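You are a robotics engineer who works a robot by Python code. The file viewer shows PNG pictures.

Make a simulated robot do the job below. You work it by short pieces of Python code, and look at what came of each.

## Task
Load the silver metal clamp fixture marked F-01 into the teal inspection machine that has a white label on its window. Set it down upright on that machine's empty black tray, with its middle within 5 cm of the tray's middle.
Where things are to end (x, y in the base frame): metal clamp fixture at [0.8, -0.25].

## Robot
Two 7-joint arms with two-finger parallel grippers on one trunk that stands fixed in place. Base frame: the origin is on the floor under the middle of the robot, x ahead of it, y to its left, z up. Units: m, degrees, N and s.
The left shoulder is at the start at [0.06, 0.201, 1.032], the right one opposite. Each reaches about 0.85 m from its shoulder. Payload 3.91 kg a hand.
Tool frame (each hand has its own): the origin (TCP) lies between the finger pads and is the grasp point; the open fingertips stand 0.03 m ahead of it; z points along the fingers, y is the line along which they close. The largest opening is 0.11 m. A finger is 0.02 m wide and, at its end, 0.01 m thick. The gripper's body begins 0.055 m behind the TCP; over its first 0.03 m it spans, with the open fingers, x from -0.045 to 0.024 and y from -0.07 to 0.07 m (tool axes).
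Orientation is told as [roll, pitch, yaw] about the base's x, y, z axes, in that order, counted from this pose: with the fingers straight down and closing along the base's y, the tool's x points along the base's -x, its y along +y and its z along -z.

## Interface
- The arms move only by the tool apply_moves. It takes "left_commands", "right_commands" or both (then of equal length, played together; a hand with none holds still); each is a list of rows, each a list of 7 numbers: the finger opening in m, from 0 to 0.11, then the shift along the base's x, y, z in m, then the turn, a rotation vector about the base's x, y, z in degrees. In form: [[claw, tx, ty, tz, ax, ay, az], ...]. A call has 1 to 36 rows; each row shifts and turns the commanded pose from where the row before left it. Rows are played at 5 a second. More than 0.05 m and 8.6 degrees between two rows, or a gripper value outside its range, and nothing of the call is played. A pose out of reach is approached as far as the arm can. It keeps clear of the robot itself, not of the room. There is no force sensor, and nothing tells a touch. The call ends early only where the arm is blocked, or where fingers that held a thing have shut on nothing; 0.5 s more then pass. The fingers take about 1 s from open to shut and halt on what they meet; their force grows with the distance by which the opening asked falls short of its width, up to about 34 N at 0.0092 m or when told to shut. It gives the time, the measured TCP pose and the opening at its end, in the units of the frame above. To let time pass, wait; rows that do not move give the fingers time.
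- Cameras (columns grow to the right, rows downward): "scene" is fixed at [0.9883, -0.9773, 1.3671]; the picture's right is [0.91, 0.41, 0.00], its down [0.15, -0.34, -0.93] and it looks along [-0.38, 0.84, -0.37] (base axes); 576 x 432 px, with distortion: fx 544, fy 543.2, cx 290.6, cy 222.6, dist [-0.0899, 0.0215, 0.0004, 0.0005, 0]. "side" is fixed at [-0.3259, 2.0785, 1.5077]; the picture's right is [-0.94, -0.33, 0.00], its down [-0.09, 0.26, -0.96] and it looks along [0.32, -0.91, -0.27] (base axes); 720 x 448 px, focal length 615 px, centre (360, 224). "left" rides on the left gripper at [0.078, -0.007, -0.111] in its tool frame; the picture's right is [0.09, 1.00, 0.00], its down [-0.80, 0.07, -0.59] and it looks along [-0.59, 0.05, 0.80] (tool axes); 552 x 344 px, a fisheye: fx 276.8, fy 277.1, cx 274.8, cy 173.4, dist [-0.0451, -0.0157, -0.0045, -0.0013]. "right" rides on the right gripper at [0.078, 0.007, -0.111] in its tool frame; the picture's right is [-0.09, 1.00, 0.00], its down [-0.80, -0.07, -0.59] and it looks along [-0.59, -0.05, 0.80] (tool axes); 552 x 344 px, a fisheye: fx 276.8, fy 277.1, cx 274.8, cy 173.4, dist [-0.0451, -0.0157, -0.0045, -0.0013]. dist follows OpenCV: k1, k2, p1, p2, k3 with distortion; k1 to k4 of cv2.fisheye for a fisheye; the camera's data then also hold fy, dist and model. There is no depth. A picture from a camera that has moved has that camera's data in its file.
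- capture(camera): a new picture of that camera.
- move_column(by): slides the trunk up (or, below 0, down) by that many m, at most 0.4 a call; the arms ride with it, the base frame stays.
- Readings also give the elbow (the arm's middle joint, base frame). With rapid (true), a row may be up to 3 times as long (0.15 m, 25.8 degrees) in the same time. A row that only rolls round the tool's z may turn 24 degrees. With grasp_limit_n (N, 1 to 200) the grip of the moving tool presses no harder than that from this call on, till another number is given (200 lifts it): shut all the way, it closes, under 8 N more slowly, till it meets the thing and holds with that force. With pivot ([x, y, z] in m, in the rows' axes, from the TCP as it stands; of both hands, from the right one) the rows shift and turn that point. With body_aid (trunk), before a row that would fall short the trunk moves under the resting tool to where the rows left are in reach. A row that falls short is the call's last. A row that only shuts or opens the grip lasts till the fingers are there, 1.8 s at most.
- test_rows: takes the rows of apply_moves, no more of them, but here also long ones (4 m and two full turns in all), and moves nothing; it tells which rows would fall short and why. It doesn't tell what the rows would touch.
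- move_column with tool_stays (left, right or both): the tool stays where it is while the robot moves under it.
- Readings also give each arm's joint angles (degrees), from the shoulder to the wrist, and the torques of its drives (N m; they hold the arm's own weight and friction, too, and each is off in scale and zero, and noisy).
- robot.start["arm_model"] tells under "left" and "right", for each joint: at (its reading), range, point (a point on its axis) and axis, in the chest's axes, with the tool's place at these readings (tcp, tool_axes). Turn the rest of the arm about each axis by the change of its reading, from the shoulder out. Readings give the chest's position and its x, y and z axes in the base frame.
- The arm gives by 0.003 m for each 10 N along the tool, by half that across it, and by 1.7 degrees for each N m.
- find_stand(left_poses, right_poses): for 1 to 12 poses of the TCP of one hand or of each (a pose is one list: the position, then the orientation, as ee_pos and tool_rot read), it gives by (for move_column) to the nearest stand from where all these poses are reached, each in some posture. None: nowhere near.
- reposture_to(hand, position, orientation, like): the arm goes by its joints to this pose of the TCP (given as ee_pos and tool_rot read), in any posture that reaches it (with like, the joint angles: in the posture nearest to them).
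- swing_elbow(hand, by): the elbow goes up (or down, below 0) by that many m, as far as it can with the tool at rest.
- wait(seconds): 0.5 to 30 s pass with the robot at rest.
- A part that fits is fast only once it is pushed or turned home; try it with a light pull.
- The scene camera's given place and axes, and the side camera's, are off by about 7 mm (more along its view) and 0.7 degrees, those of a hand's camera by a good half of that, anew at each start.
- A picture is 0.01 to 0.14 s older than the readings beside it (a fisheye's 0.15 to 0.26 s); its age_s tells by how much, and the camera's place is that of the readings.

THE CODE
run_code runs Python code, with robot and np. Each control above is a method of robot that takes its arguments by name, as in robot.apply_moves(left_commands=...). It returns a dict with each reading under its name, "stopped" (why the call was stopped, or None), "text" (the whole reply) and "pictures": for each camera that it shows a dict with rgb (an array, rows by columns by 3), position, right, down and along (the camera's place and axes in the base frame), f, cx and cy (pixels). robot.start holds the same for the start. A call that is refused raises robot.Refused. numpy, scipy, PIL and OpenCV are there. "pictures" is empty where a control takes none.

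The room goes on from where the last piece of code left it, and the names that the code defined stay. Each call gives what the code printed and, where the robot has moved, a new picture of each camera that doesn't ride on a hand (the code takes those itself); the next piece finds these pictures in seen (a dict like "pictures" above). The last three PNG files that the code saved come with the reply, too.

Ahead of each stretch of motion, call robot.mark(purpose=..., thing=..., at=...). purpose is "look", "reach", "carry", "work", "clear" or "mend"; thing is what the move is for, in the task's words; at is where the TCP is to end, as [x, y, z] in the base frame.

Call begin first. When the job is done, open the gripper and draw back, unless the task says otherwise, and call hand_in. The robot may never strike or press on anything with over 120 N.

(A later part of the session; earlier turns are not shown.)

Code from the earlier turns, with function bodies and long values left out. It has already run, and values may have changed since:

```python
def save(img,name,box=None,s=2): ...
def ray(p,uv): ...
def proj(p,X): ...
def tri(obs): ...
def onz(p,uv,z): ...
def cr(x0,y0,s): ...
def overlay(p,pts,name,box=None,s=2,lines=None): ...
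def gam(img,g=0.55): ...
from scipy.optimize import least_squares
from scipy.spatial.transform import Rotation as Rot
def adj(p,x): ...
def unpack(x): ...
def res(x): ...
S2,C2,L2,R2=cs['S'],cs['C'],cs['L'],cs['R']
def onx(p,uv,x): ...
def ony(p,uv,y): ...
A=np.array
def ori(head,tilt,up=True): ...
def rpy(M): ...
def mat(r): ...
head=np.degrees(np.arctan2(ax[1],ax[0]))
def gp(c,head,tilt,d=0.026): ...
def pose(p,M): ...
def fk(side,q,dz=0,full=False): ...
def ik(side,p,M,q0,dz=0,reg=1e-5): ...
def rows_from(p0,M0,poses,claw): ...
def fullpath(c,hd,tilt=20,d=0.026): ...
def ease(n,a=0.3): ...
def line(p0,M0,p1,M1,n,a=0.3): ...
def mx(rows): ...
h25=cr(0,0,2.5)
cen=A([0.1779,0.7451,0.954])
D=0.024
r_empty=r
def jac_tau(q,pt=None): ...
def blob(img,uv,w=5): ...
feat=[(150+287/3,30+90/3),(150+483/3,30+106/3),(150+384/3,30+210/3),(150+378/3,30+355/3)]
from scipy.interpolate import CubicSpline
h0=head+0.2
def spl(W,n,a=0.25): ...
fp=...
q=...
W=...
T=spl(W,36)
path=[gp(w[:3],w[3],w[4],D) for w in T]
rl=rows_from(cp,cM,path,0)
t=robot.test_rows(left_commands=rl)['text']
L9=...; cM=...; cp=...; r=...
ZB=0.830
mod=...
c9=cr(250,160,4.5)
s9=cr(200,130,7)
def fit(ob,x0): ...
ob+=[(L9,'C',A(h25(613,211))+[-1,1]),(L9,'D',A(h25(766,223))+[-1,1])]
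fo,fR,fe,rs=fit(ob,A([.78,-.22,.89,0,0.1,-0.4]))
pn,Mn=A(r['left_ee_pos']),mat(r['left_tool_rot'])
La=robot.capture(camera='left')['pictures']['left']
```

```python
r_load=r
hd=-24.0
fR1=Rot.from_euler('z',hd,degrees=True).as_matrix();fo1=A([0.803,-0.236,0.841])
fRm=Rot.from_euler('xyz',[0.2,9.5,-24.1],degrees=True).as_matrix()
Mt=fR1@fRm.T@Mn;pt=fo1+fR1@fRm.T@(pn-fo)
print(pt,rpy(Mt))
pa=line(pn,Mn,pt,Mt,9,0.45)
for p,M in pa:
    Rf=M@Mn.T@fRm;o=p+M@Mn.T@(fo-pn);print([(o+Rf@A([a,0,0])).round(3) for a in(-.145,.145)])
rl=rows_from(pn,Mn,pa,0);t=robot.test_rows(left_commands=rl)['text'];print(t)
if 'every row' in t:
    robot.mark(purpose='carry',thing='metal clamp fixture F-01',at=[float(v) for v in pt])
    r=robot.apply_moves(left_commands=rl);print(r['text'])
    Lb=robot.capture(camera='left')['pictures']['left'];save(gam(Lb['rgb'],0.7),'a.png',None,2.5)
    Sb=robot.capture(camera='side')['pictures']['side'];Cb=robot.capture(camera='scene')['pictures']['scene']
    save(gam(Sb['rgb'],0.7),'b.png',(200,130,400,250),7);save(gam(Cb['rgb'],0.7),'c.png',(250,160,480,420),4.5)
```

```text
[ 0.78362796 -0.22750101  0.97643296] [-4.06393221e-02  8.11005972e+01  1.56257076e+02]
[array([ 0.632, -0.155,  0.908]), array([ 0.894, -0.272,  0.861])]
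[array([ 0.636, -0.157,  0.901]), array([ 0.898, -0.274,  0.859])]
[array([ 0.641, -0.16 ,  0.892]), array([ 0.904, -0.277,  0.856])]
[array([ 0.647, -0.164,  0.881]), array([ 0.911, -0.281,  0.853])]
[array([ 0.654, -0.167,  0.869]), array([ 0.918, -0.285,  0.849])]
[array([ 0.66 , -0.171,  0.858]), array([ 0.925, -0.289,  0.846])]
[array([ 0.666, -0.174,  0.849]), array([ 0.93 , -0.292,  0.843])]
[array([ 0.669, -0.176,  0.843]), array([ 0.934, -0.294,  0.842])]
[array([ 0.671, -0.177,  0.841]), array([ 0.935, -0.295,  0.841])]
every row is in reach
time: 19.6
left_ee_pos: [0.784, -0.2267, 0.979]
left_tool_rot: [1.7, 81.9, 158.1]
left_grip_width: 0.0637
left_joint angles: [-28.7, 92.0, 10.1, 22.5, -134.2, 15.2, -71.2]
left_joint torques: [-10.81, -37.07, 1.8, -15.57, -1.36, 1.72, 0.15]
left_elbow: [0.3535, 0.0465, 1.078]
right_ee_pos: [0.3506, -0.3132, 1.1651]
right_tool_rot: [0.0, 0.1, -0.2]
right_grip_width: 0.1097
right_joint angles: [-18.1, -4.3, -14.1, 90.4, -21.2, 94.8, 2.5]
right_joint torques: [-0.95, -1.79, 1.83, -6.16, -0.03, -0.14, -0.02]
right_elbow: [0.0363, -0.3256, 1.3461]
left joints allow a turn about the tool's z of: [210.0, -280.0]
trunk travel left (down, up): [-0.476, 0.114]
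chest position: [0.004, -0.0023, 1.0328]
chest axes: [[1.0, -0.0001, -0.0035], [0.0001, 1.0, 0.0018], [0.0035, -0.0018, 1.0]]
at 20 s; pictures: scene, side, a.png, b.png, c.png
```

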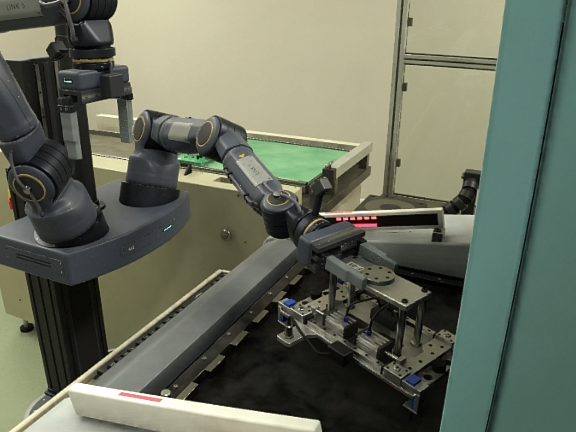

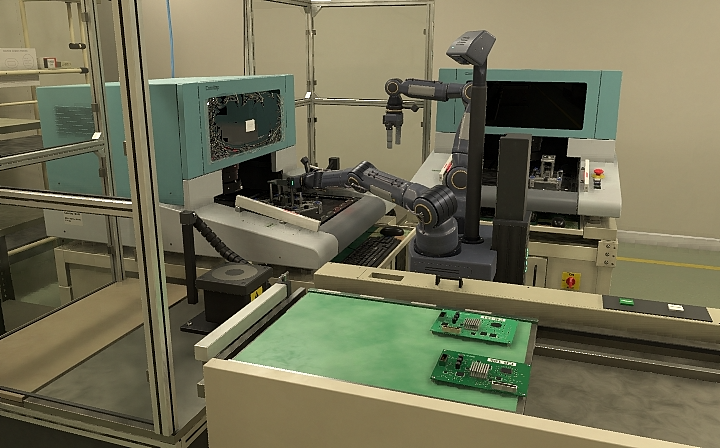

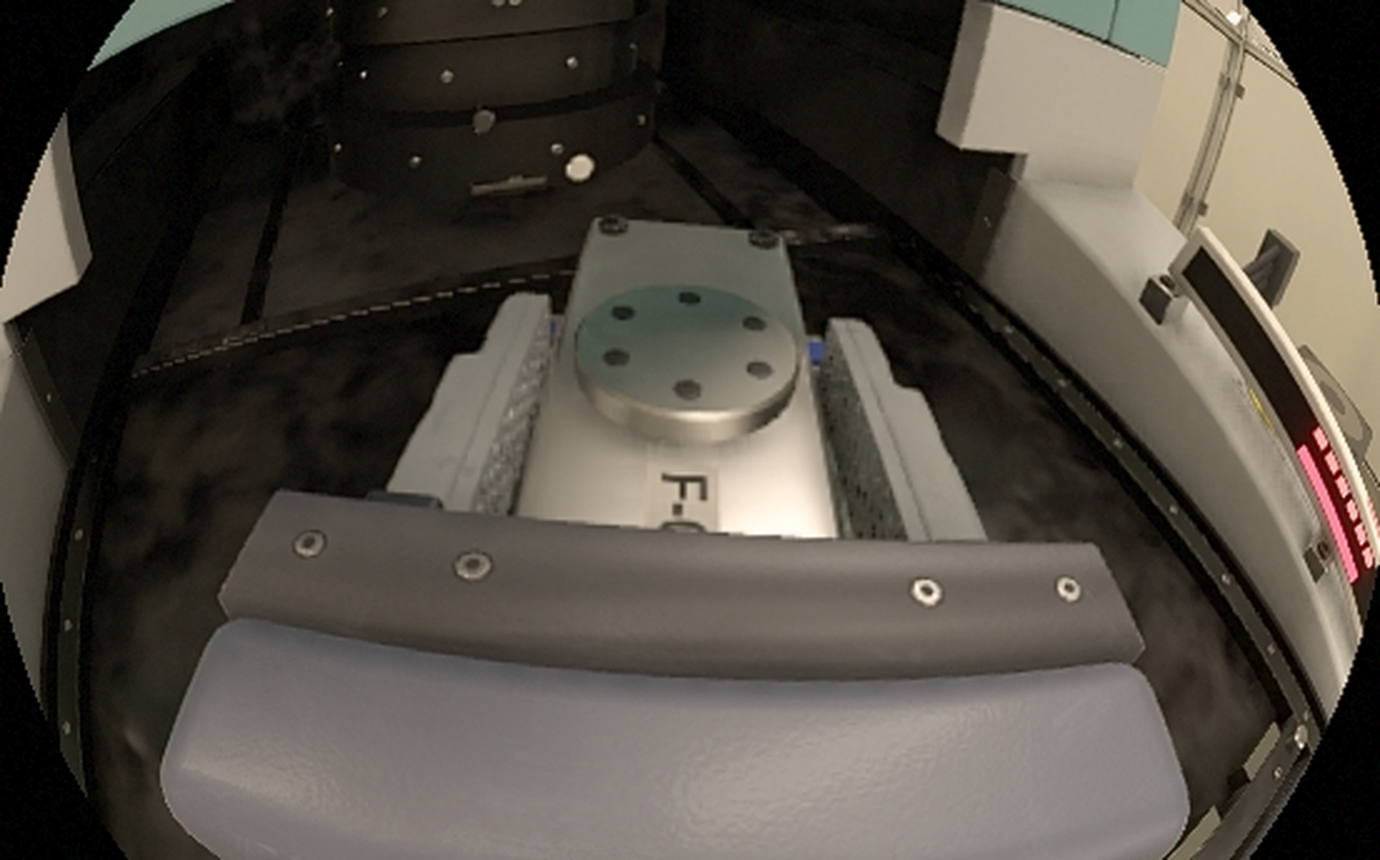

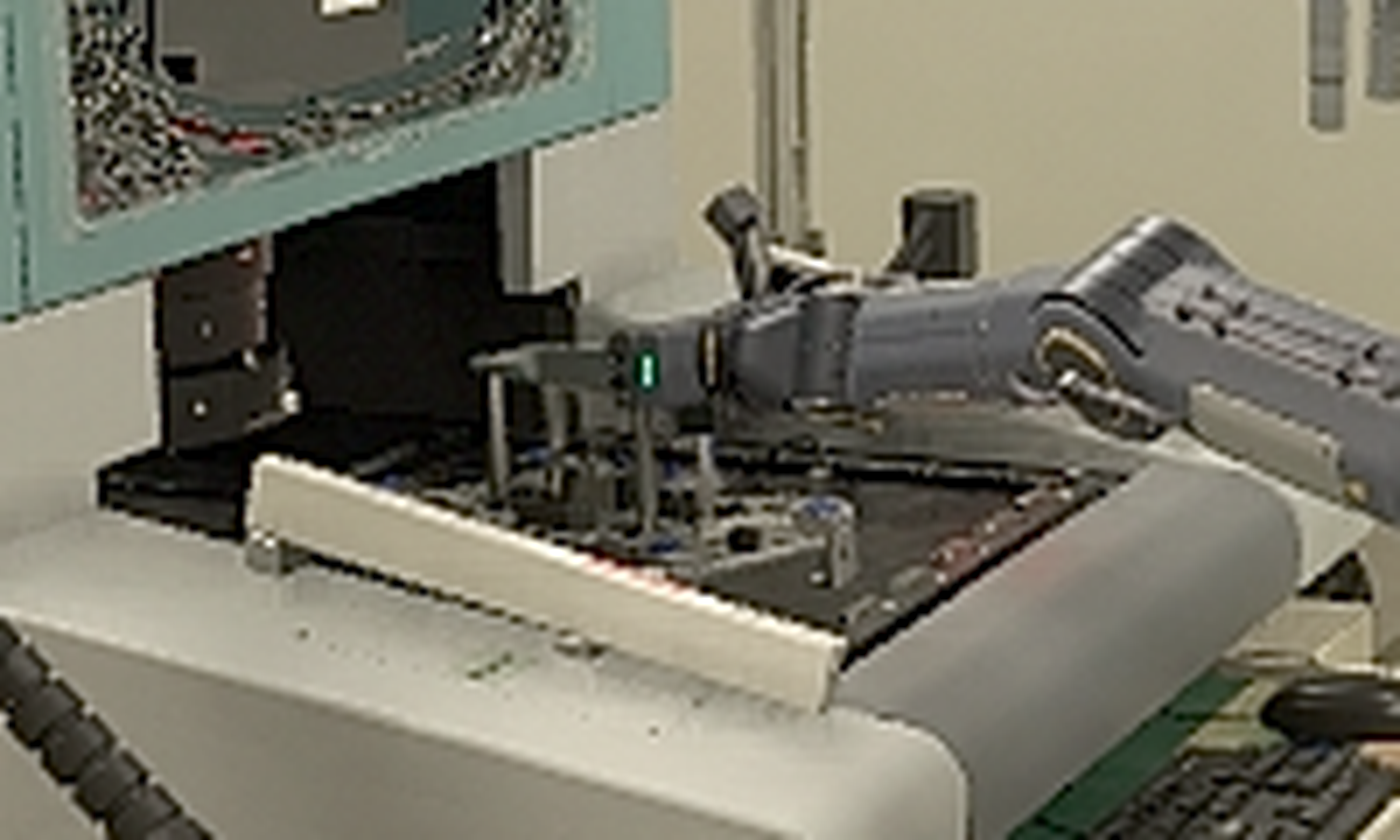

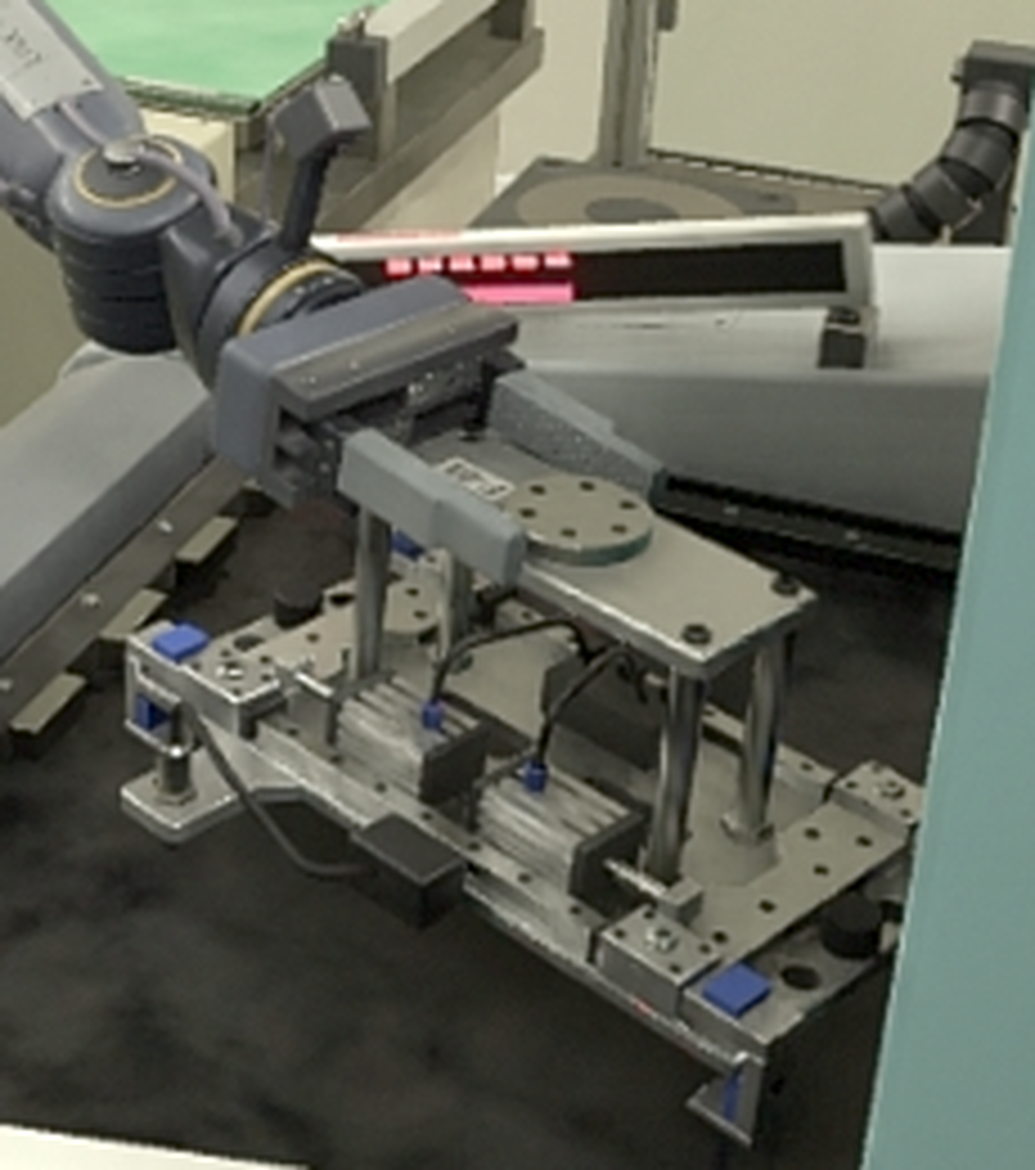

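```python
ob=[(C2,k,c9(*uv)) for k,uv in {'B':(473,436),'C':(786,582),'D':(696,632),'bA':(180,639),'bD':(736,986)}.items()]+[(S2,k,s9(*uv)) for k,uv in {'bB':(665,543),'bA':(820,507),'bC':(397,483)}.items()]
ob+=[(Lb,'C',A(h25(612,224))+[-1,1]),(Lb,'D',A(h25(763,237))+[-1,1])]
fo,fR,fe,rs=fit(ob,A([.8,-.23,.84,0,0.0,-0.4]));print(fo.round(4),fe.round(1),rs.round(1))
print([(fo+fR@A([a,b,0])).round(4) for a in(-.14,.14) for b in(-.065,.065)])
def load_est(rr):
    # crude arm self weight fitted from the two empty readings
    def basis(q):
        p,M,js=fk('left',q,full=True);ptsm=[(js[3][0],3),(js[5][0],5),(p-0.1*M[:,2],7)]
        return A([[a@np.cross(c-o,[0,0,9.81]) if i<n else 0 for c,n in ptsm] for i,(o,a) in enumerate(js)])
    B=np.vstack([basis(A(e['left_joint angles'])) for e in (robot.start,r_empty)]);y=np.r_[robot.start['left_joint torques'],r_empty['left_joint torques']]
    m=np.linalg.lstsq(B,y,rcond=None)[0];q=A(rr['left_joint angles']);d=A(rr['left_joint torques'])-basis(q)@m;g=jac_tau(q);return (g@d/(g@g)).round(2),d.round(1)
print(load_est(r_load),load_est(r))
```

```text
[ 0.8    -0.2352  0.842 ] [ -1.    1.3 -24.1] [-0.1 -1.2  1.2  0.1  1.3 -0.9  0.4 -0.4  1.1 -1.1 -0.   1.1  0.3  0.4
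 -1.   0.9  0.2  1.3  1.8  0.6]
[array([ 0.6458, -0.2374,  0.8464]), array([ 0.6988, -0.1187,  0.8441]), array([ 0.9013, -0.3517,  0.8399]), array([ 0.9543, -0.233 ,  0.8376])]
(np.float64(2.34), array([ -6.5, -18. ,   2. , -10.1,  -1.6,  -2. ,   0.2])) (np.float64(1.86), array([ -4. , -15. ,   0.7,  -8.8,  -1.1,   1.4,   0.2]))
at 20 s; pictures: none, as the robot has not moved
```

```python
robot.mark(purpose='carry',thing='metal clamp fixture F-01',at=[0.784,-0.227,0.973])
r=robot.apply_moves(left_commands=[[0,0,0,-0.003,0,0,0],[0,0,0,-0.0025,0,0,0]]);print(r['text']);print(load_est(r))
Lc=robot.capture(camera='left')['pictures']['left'];Cc=robot.capture(camera='scene')['pictures']['scene']
save(gam(Cc['rgb'],0.7),'c.png',(250,160,480,420),4.5);save(gam(Lc['rgb'],0.7),'a.png',None,2.5)
```

```text
time: 20.5
left_ee_pos: [0.7858, -0.2273, 0.9736]
left_tool_rot: [1.7, 82.0, 158.2]
left_grip_width: 0.0638
left_joint angles: [-28.6, 92.4, 10.0, 22.4, -135.6, 15.3, -69.7]
left_joint torques: [-10.29, -34.8, 1.62, -13.99, -0.85, 1.82, -0.03]
left_elbow: [0.3571, 0.0446, 1.0742]
right_ee_pos: [0.3512, -0.3135, 1.1647]
right_tool_rot: [0.0, 0.2, -0.2]
right_grip_width: 0.1097
right_joint angles: [-18.1, -4.2, -14.2, 90.4, -21.2, 94.8, 2.4]
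right_joint torques: [-1.28, -2.22, 2.08, -6.65, -0.07, -0.02, 0.05]
right_elbow: [0.0363, -0.3256, 1.3461]
left joints allow a turn about the tool's z of: [210.0, -280.0]
trunk travel left (down, up): [-0.476, 0.114]
chest position: [0.0042, -0.0024, 1.0327]
chest axes: [[1.0, 0.0, -0.0038], [0.0, 1.0, 0.0019], [0.0038, -0.0019, 1.0]]
(np.float64(1.57), array([ -3.5, -12.7,   0.5,  -7.2,  -0.6,   1.4,  -0. ]))
at 20 s; pictures: scene, side, c.png, a.png
```

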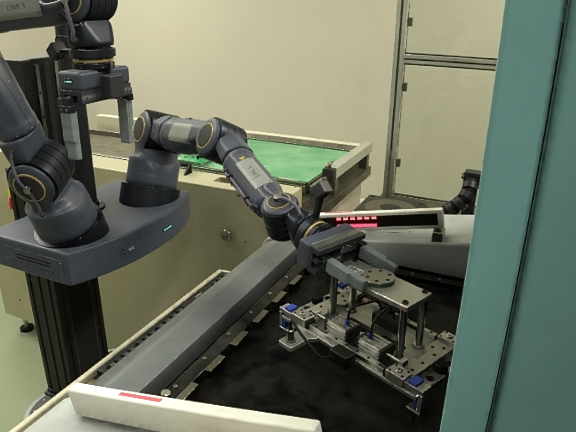

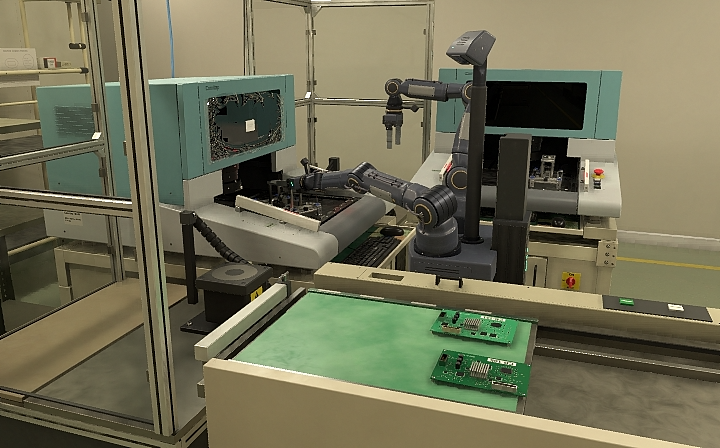

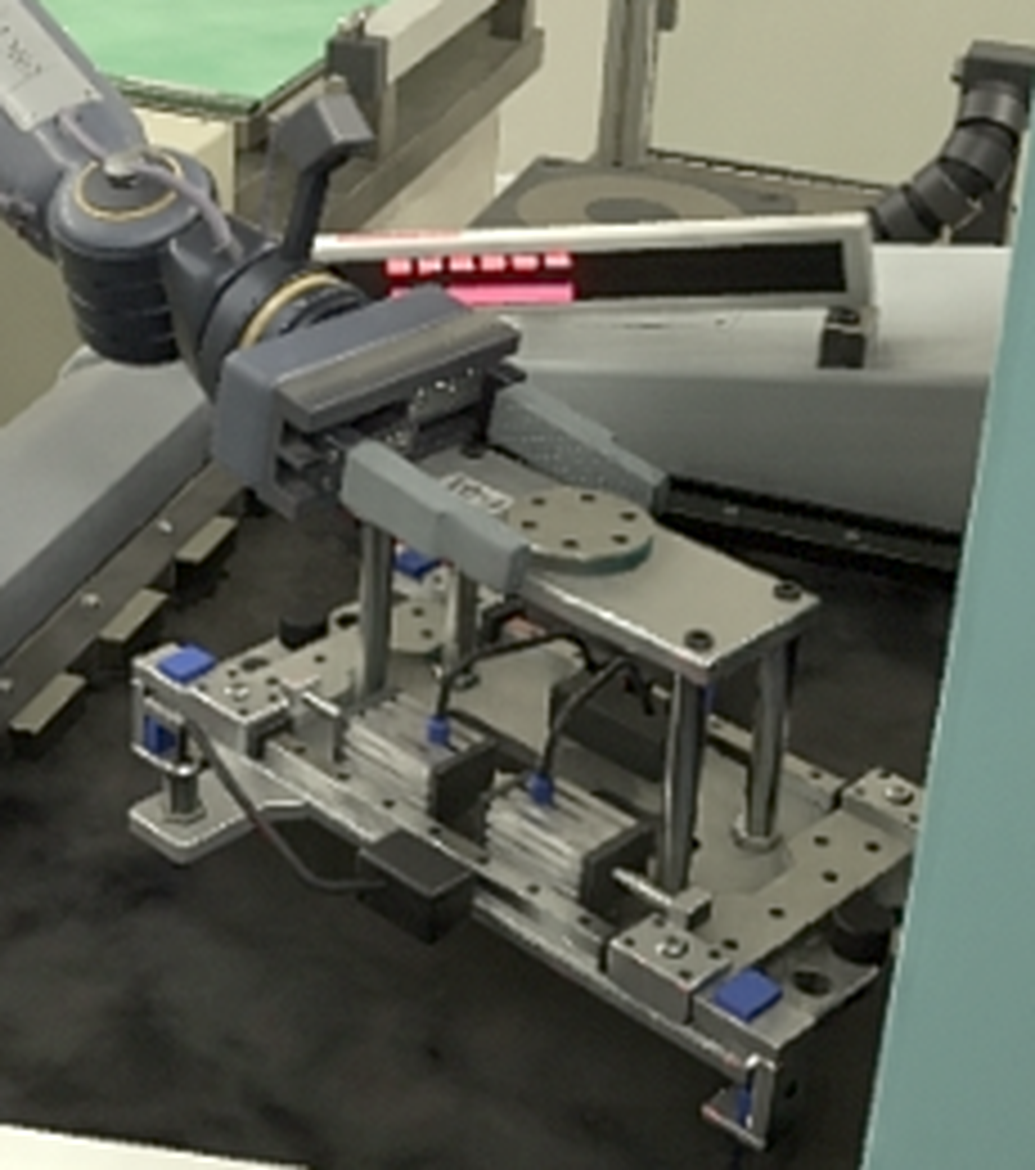

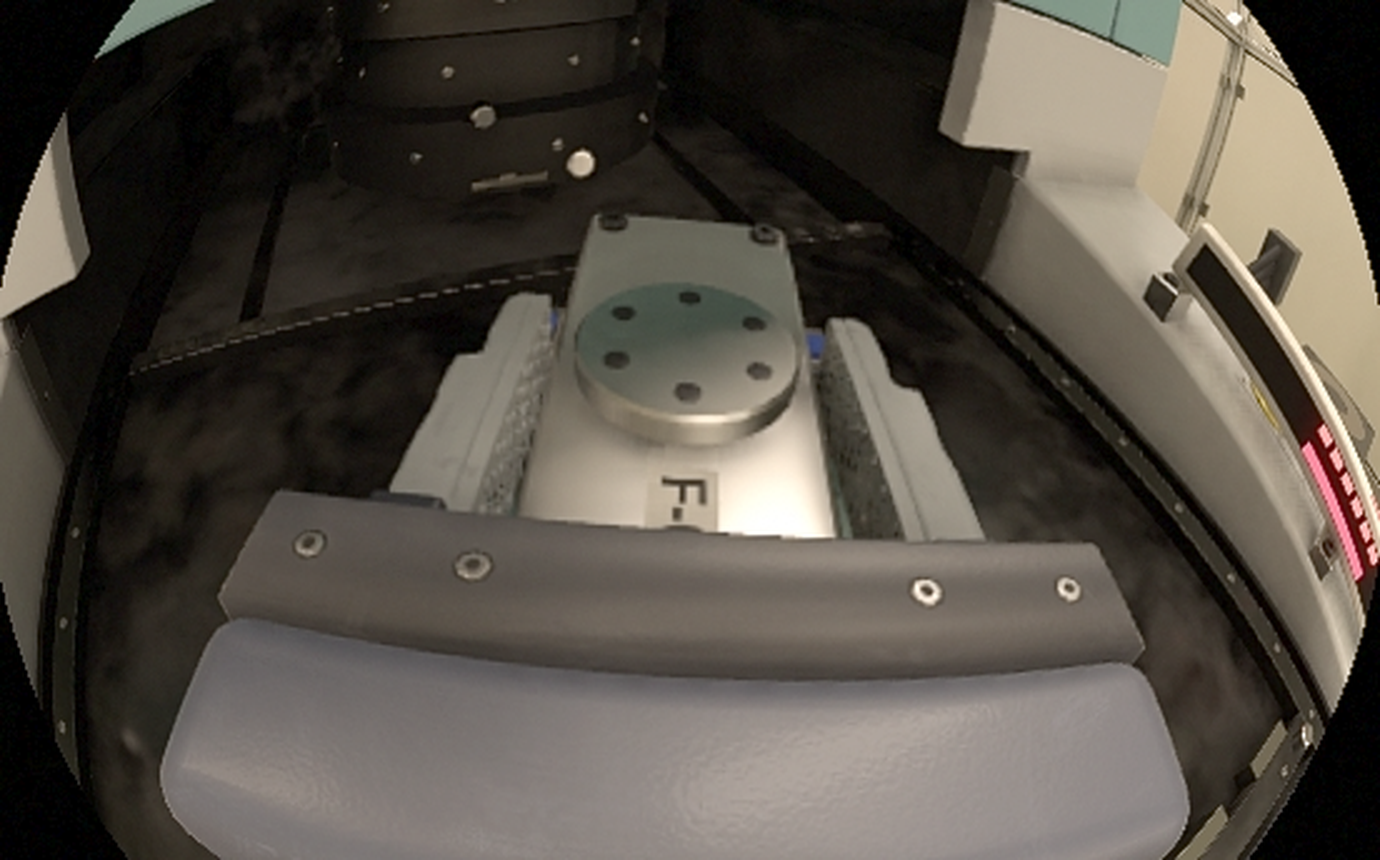

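```python
ob=[(C2,k,c9(*uv)) for k,uv in {'B':(474,450),'C':(788,589),'D':(698,639),'bA':(187,662),'bD':(748,992),'bB':(415,562)}.items()]
ob+=[(Lc,'C',A(h25(612,220))+[-1,1]),(Lc,'D',A(h25(764,233))+[-1,1])]
fo,fR,fe,rs=fit(ob,A([.8,-.23,.84,0,0.0,-0.4]));print(fo.round(4),fe.round(1),rs.round(1))
robot.mark(purpose='carry',thing='metal clamp fixture F-01',at=[0.786,-0.227,0.971])
r=robot.apply_moves(left_commands=[[0,0,0,-0.003,0,0,0]]);print(r['left_ee_pos'],r['left_tool_rot'],r['left_joint torques'],r['stopped']);print(load_est(r))
Cd=robot.capture(camera='scene')['pictures']['scene']
save(gam(Cd['rgb'],0.7),'c.png',(250,160,480,420),4.5)
```

```text
[ 0.8047 -0.2367  0.8376] [ -1.1  -0.4 -23.8] [-0.2 -0.6  1.4 -0.3  1.7 -1.1  0.2 -0.3  1.1 -1.4  0.4 -0.   0.5  1.7
  1.5  0.8]
[0.7854, -0.2269, 0.9737] [1.8, 81.8, 158.3] [-9.13, -32.27, 1.4, -13.13, -1.1, 1.55, 0.17] None
(np.float64(1.27), array([ -2.3, -10.2,   0.3,  -6.4,  -0.8,   1.2,   0.2]))
at 21 s; pictures: scene, side, c.png
```

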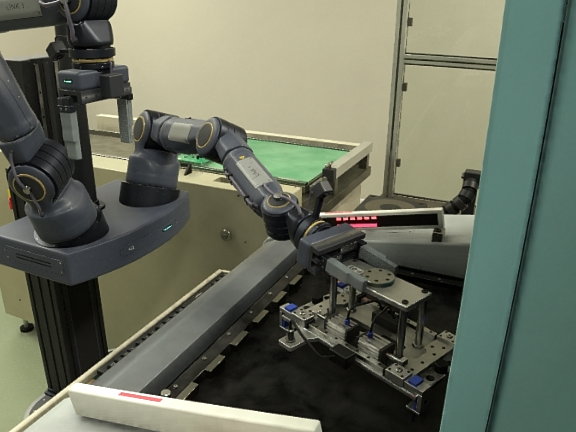

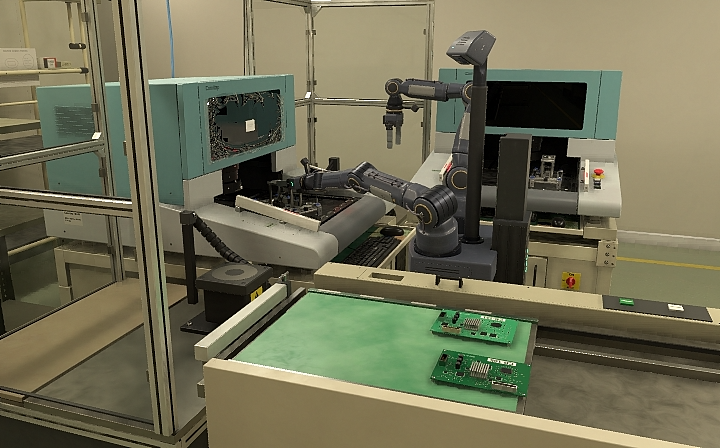

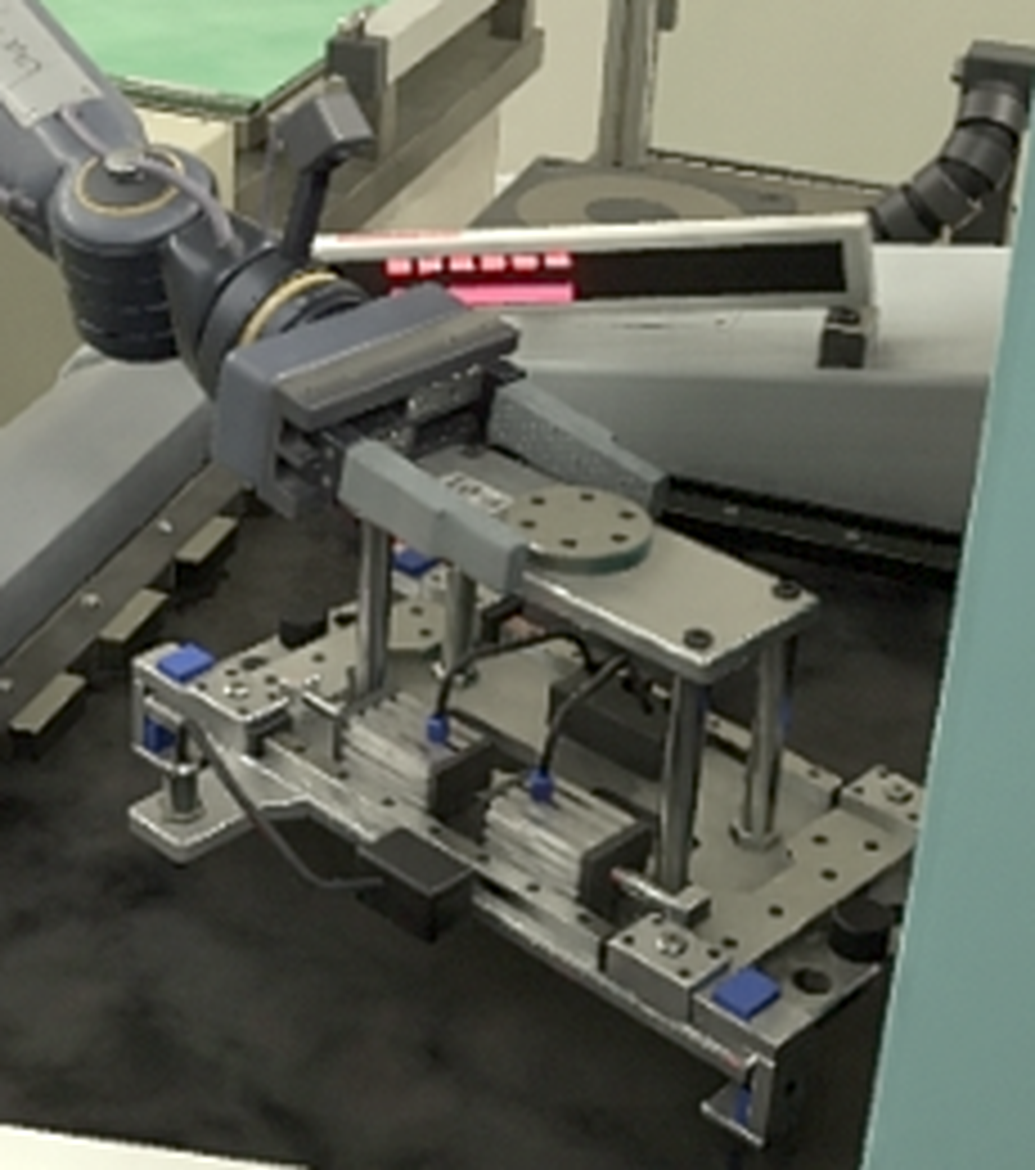

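```python
pn,Mn=A(r['left_ee_pos']),mat(r['left_tool_rot'])
uu=A([np.cos(np.radians(-24)),np.sin(np.radians(-24)),0])
pe=pn-0.25*uu+[0,0,0.14];Me=ori(-24,28)
rl=rows_from(pn,Mn,line(pn,Mn,pe,Me,10,0.4),0.11)
t=robot.test_rows(left_commands=rl)['text'];print(pe,mx(rl),t)
robot.mark(purpose='clear',thing='metal clamp fixture F-01',at=[float(v) for v in pe])
r=robot.apply_moves(left_commands=[[0.11,0,0,0,0,0,0]]);print(r['left_ee_pos'],r['left_grip_width'],r['stopped'])
if 'every row' in t and r['left_grip_width']>0.095:
    r=robot.apply_moves(left_commands=rl);print(r['text'])
Le=robot.capture(camera='left')['pictures']['left'];Ce=robot.capture(camera='scene')['pictures']['scene'];Se=robot.capture(camera='side')['pictures']['side']
save(gam(Ce['rgb'],0.7),'c.png',(250,160,480,420),4.5);save(gam(Le['rgb'],0.7),'a.png',None,2.5);save(gam(Se['rgb'],0.7),'b.png',(200,130,400,250),7)
```

```text
[ 0.55701364 -0.12521584  1.1137    ] (np.float64(0.04), np.float64(2.8)) every row is in reach
[0.7851, -0.2269, 0.9671] 0.11 None
time: 26.0
left_ee_pos: [0.5543, -0.1218, 1.1074]
left_tool_rot: [-0.2, 61.7, 155.8]
left_grip_width: 0.11
left_joint angles: [-34.3, 36.3, 10.8, 92.9, -94.8, 29.0, -93.9]
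left_joint torques: [-3.92, -12.67, 2.49, -6.79, -0.5, -0.01, 0.0]
left_elbow: [0.2257, 0.1886, 1.3299]
right_ee_pos: [0.3501, -0.3127, 1.166]
right_tool_rot: [-0.1, 0.1, -0.2]
right_grip_width: 0.1097
right_joint angles: [-18.0, -3.9, -14.3, 90.0, -21.1, 94.9, 2.2]
right_joint torques: [-1.31, -2.43, 2.21, -6.55, -0.05, -0.05, 0.04]
right_elbow: [0.0405, -0.3242, 1.3443]
left joints allow a turn about the tool's z of: [80.0, -270.0]
trunk travel left (down, up): [-0.476, 0.114]
chest position: [0.0015, -0.0012, 1.0313]
chest axes: [[1.0, 0.0, -0.0014], [0.0, 1.0, 0.0009], [0.0014, -0.0009, 1.0]]
at 26 s; pictures: scene, side, c.png, a.png, b.png
```

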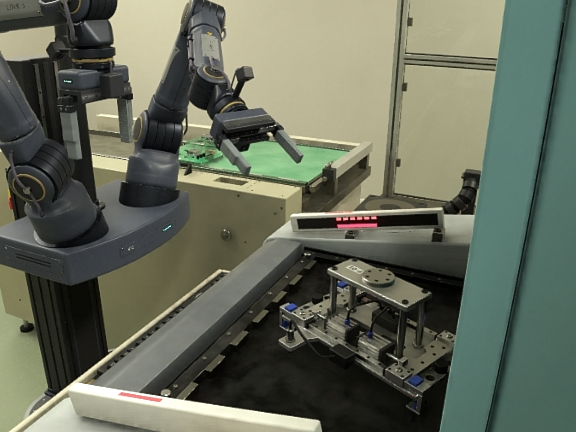

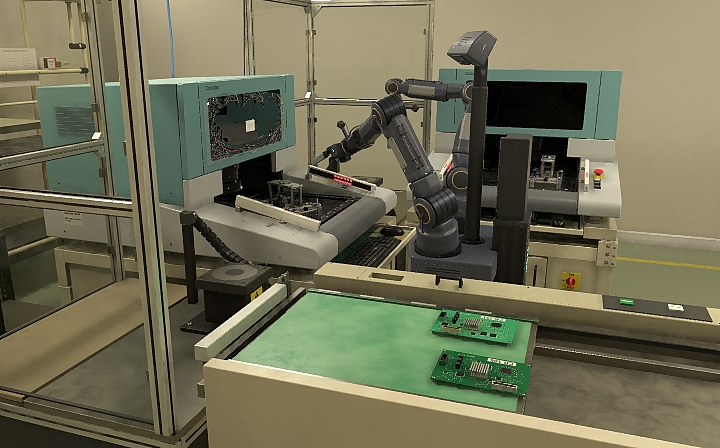

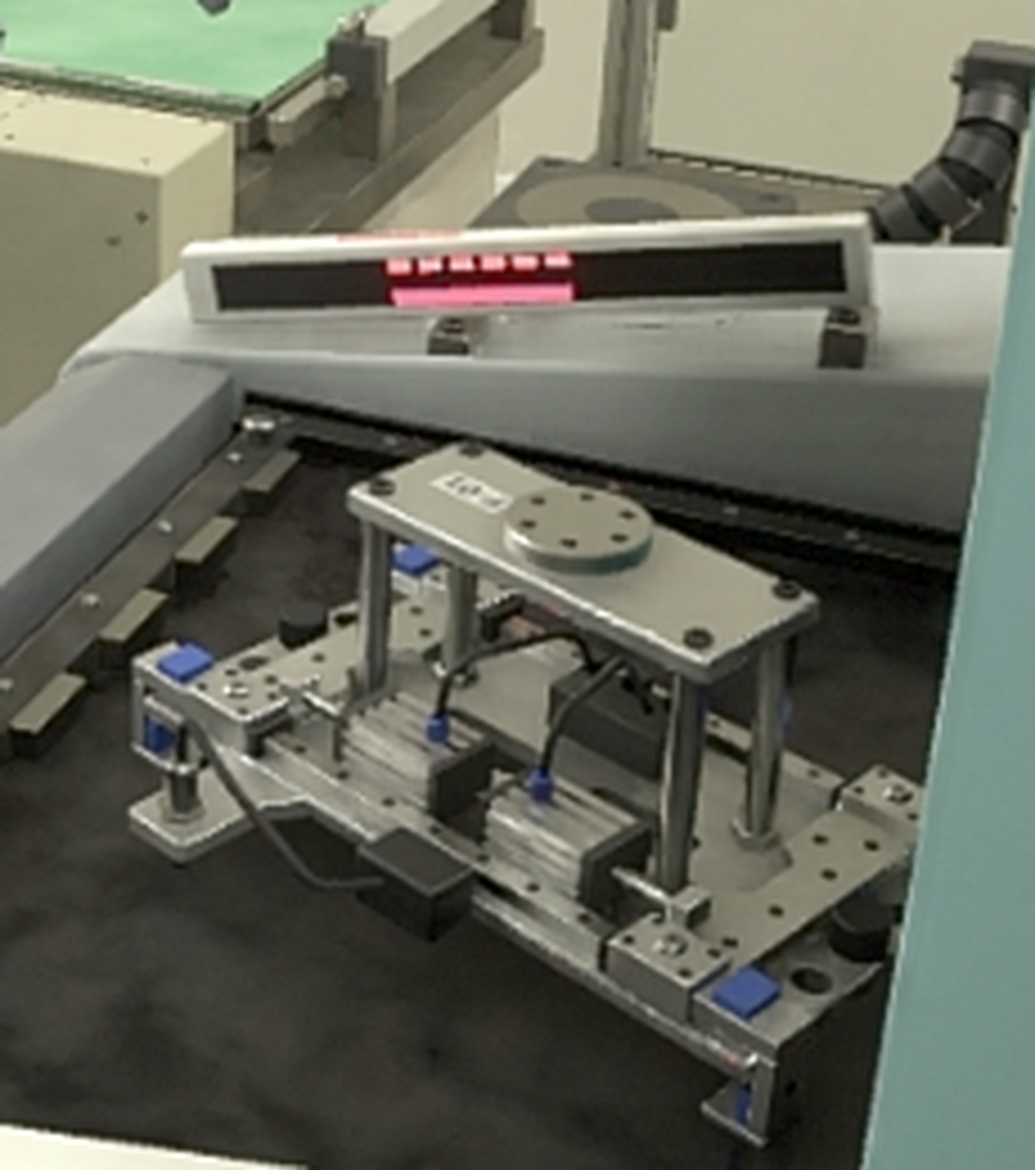

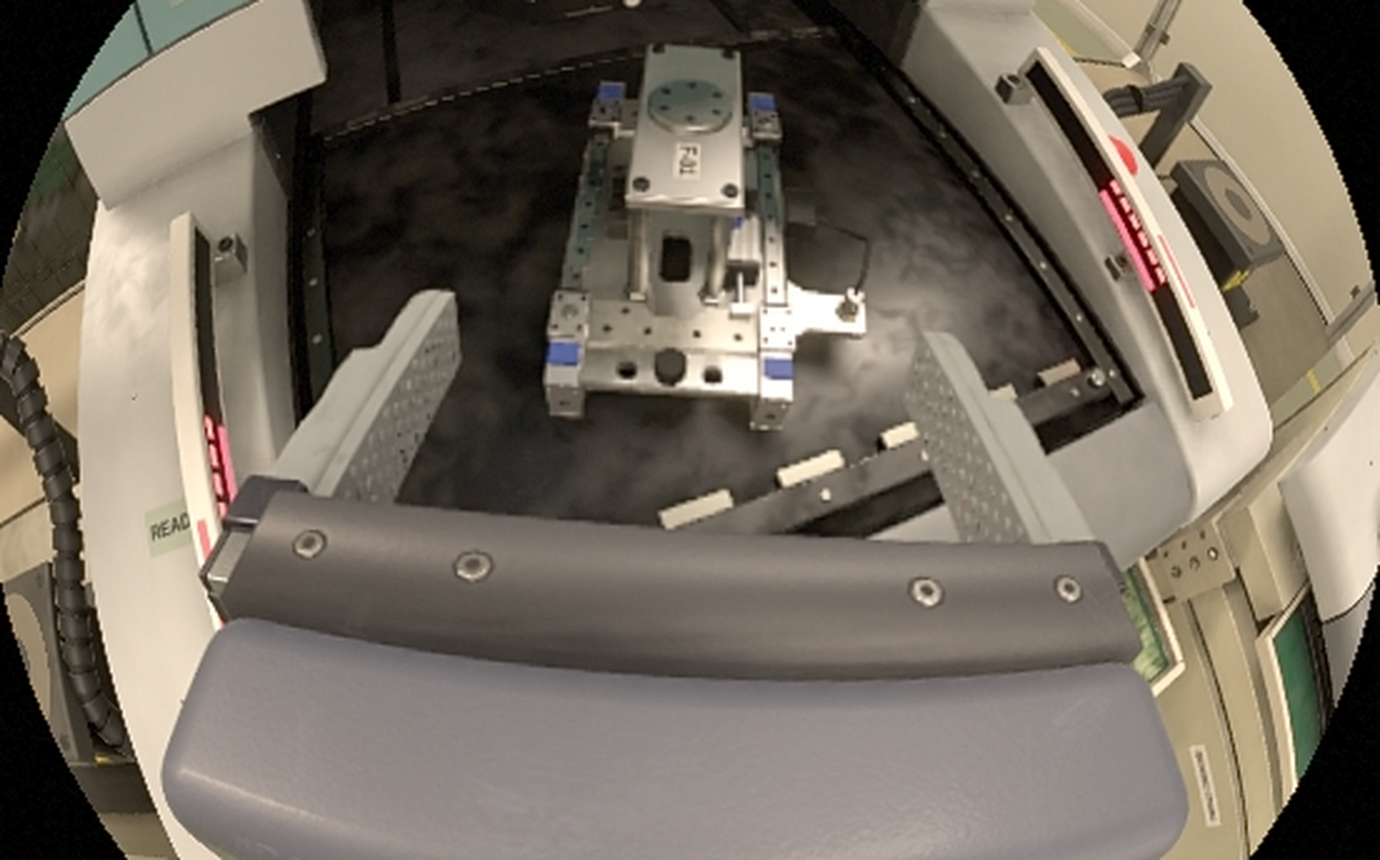

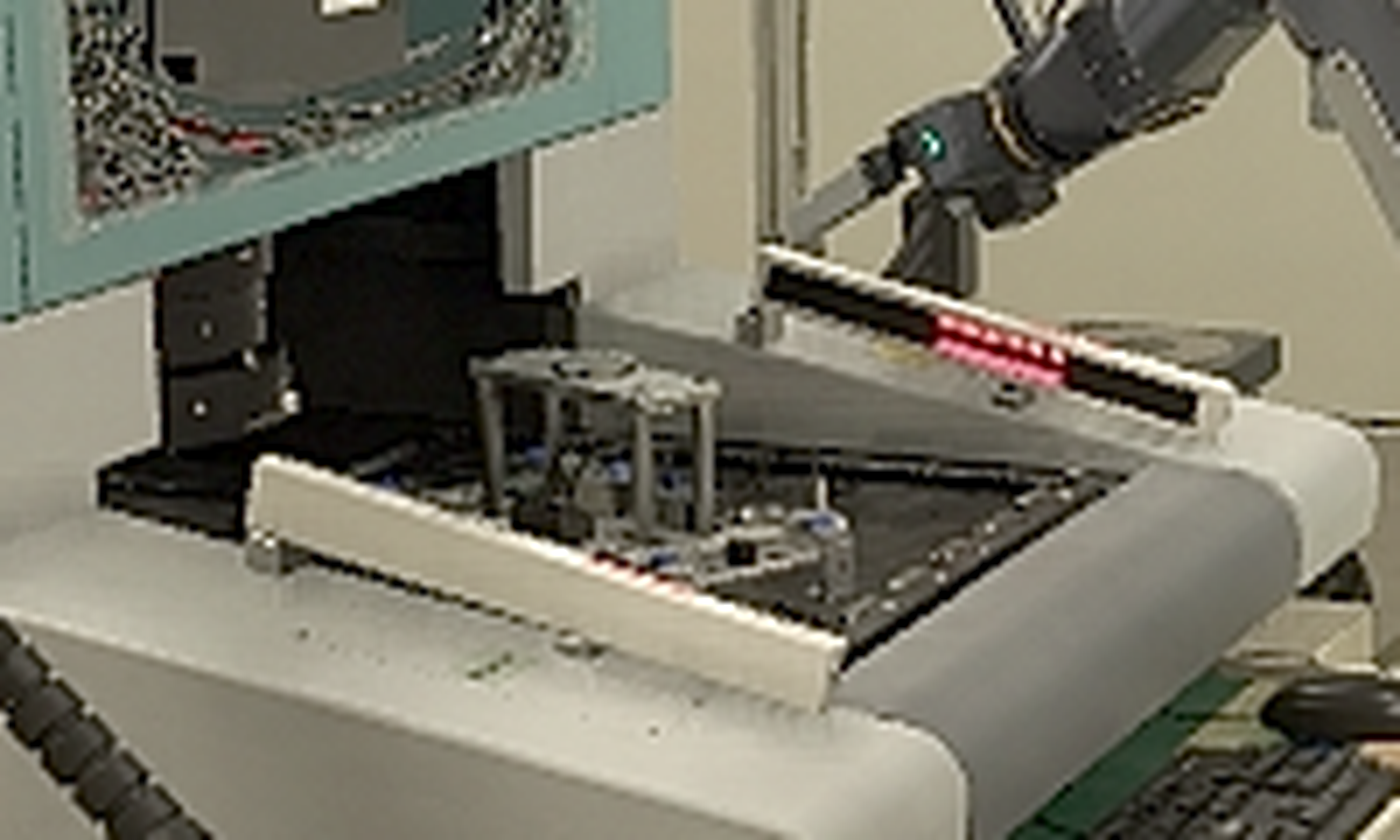

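```python
ob=[(C2,k,c9(*uv)) for k,uv in {'A':(382,484),'B':(472,449),'C':(787,588),'D':(697,637),'bA':(186,661),'bD':(747,990),'bB':(415,559)}.items()]
ob+=[(Le,k,A(h25(*uv))+[-1,1]) for k,uv in {'A':(730,190),'B':(641,183),'C':(657,47),'D':(728,53),'bA':(777,368),'bB':(564,353),'bC':(611,90),'bD':(763,101)}.items()]
fo,fR,fe,rs=fit(ob,A([.8,-.23,.84,0,0.0,-0.4]));print(fo.round(4),fe.round(1),np.abs(rs).max().round(1),'off target',np.hypot(fo[0]-.8,fo[1]+.25).round(4))
```

```text
[ 0.8054 -0.2331  0.8382] [  0.1   0.1 -23.8] 2.4 off target 0.0178
at 26 s; pictures: none, as the robot has not moved
```

Request:
hand_in()

```text
Handed in.
```

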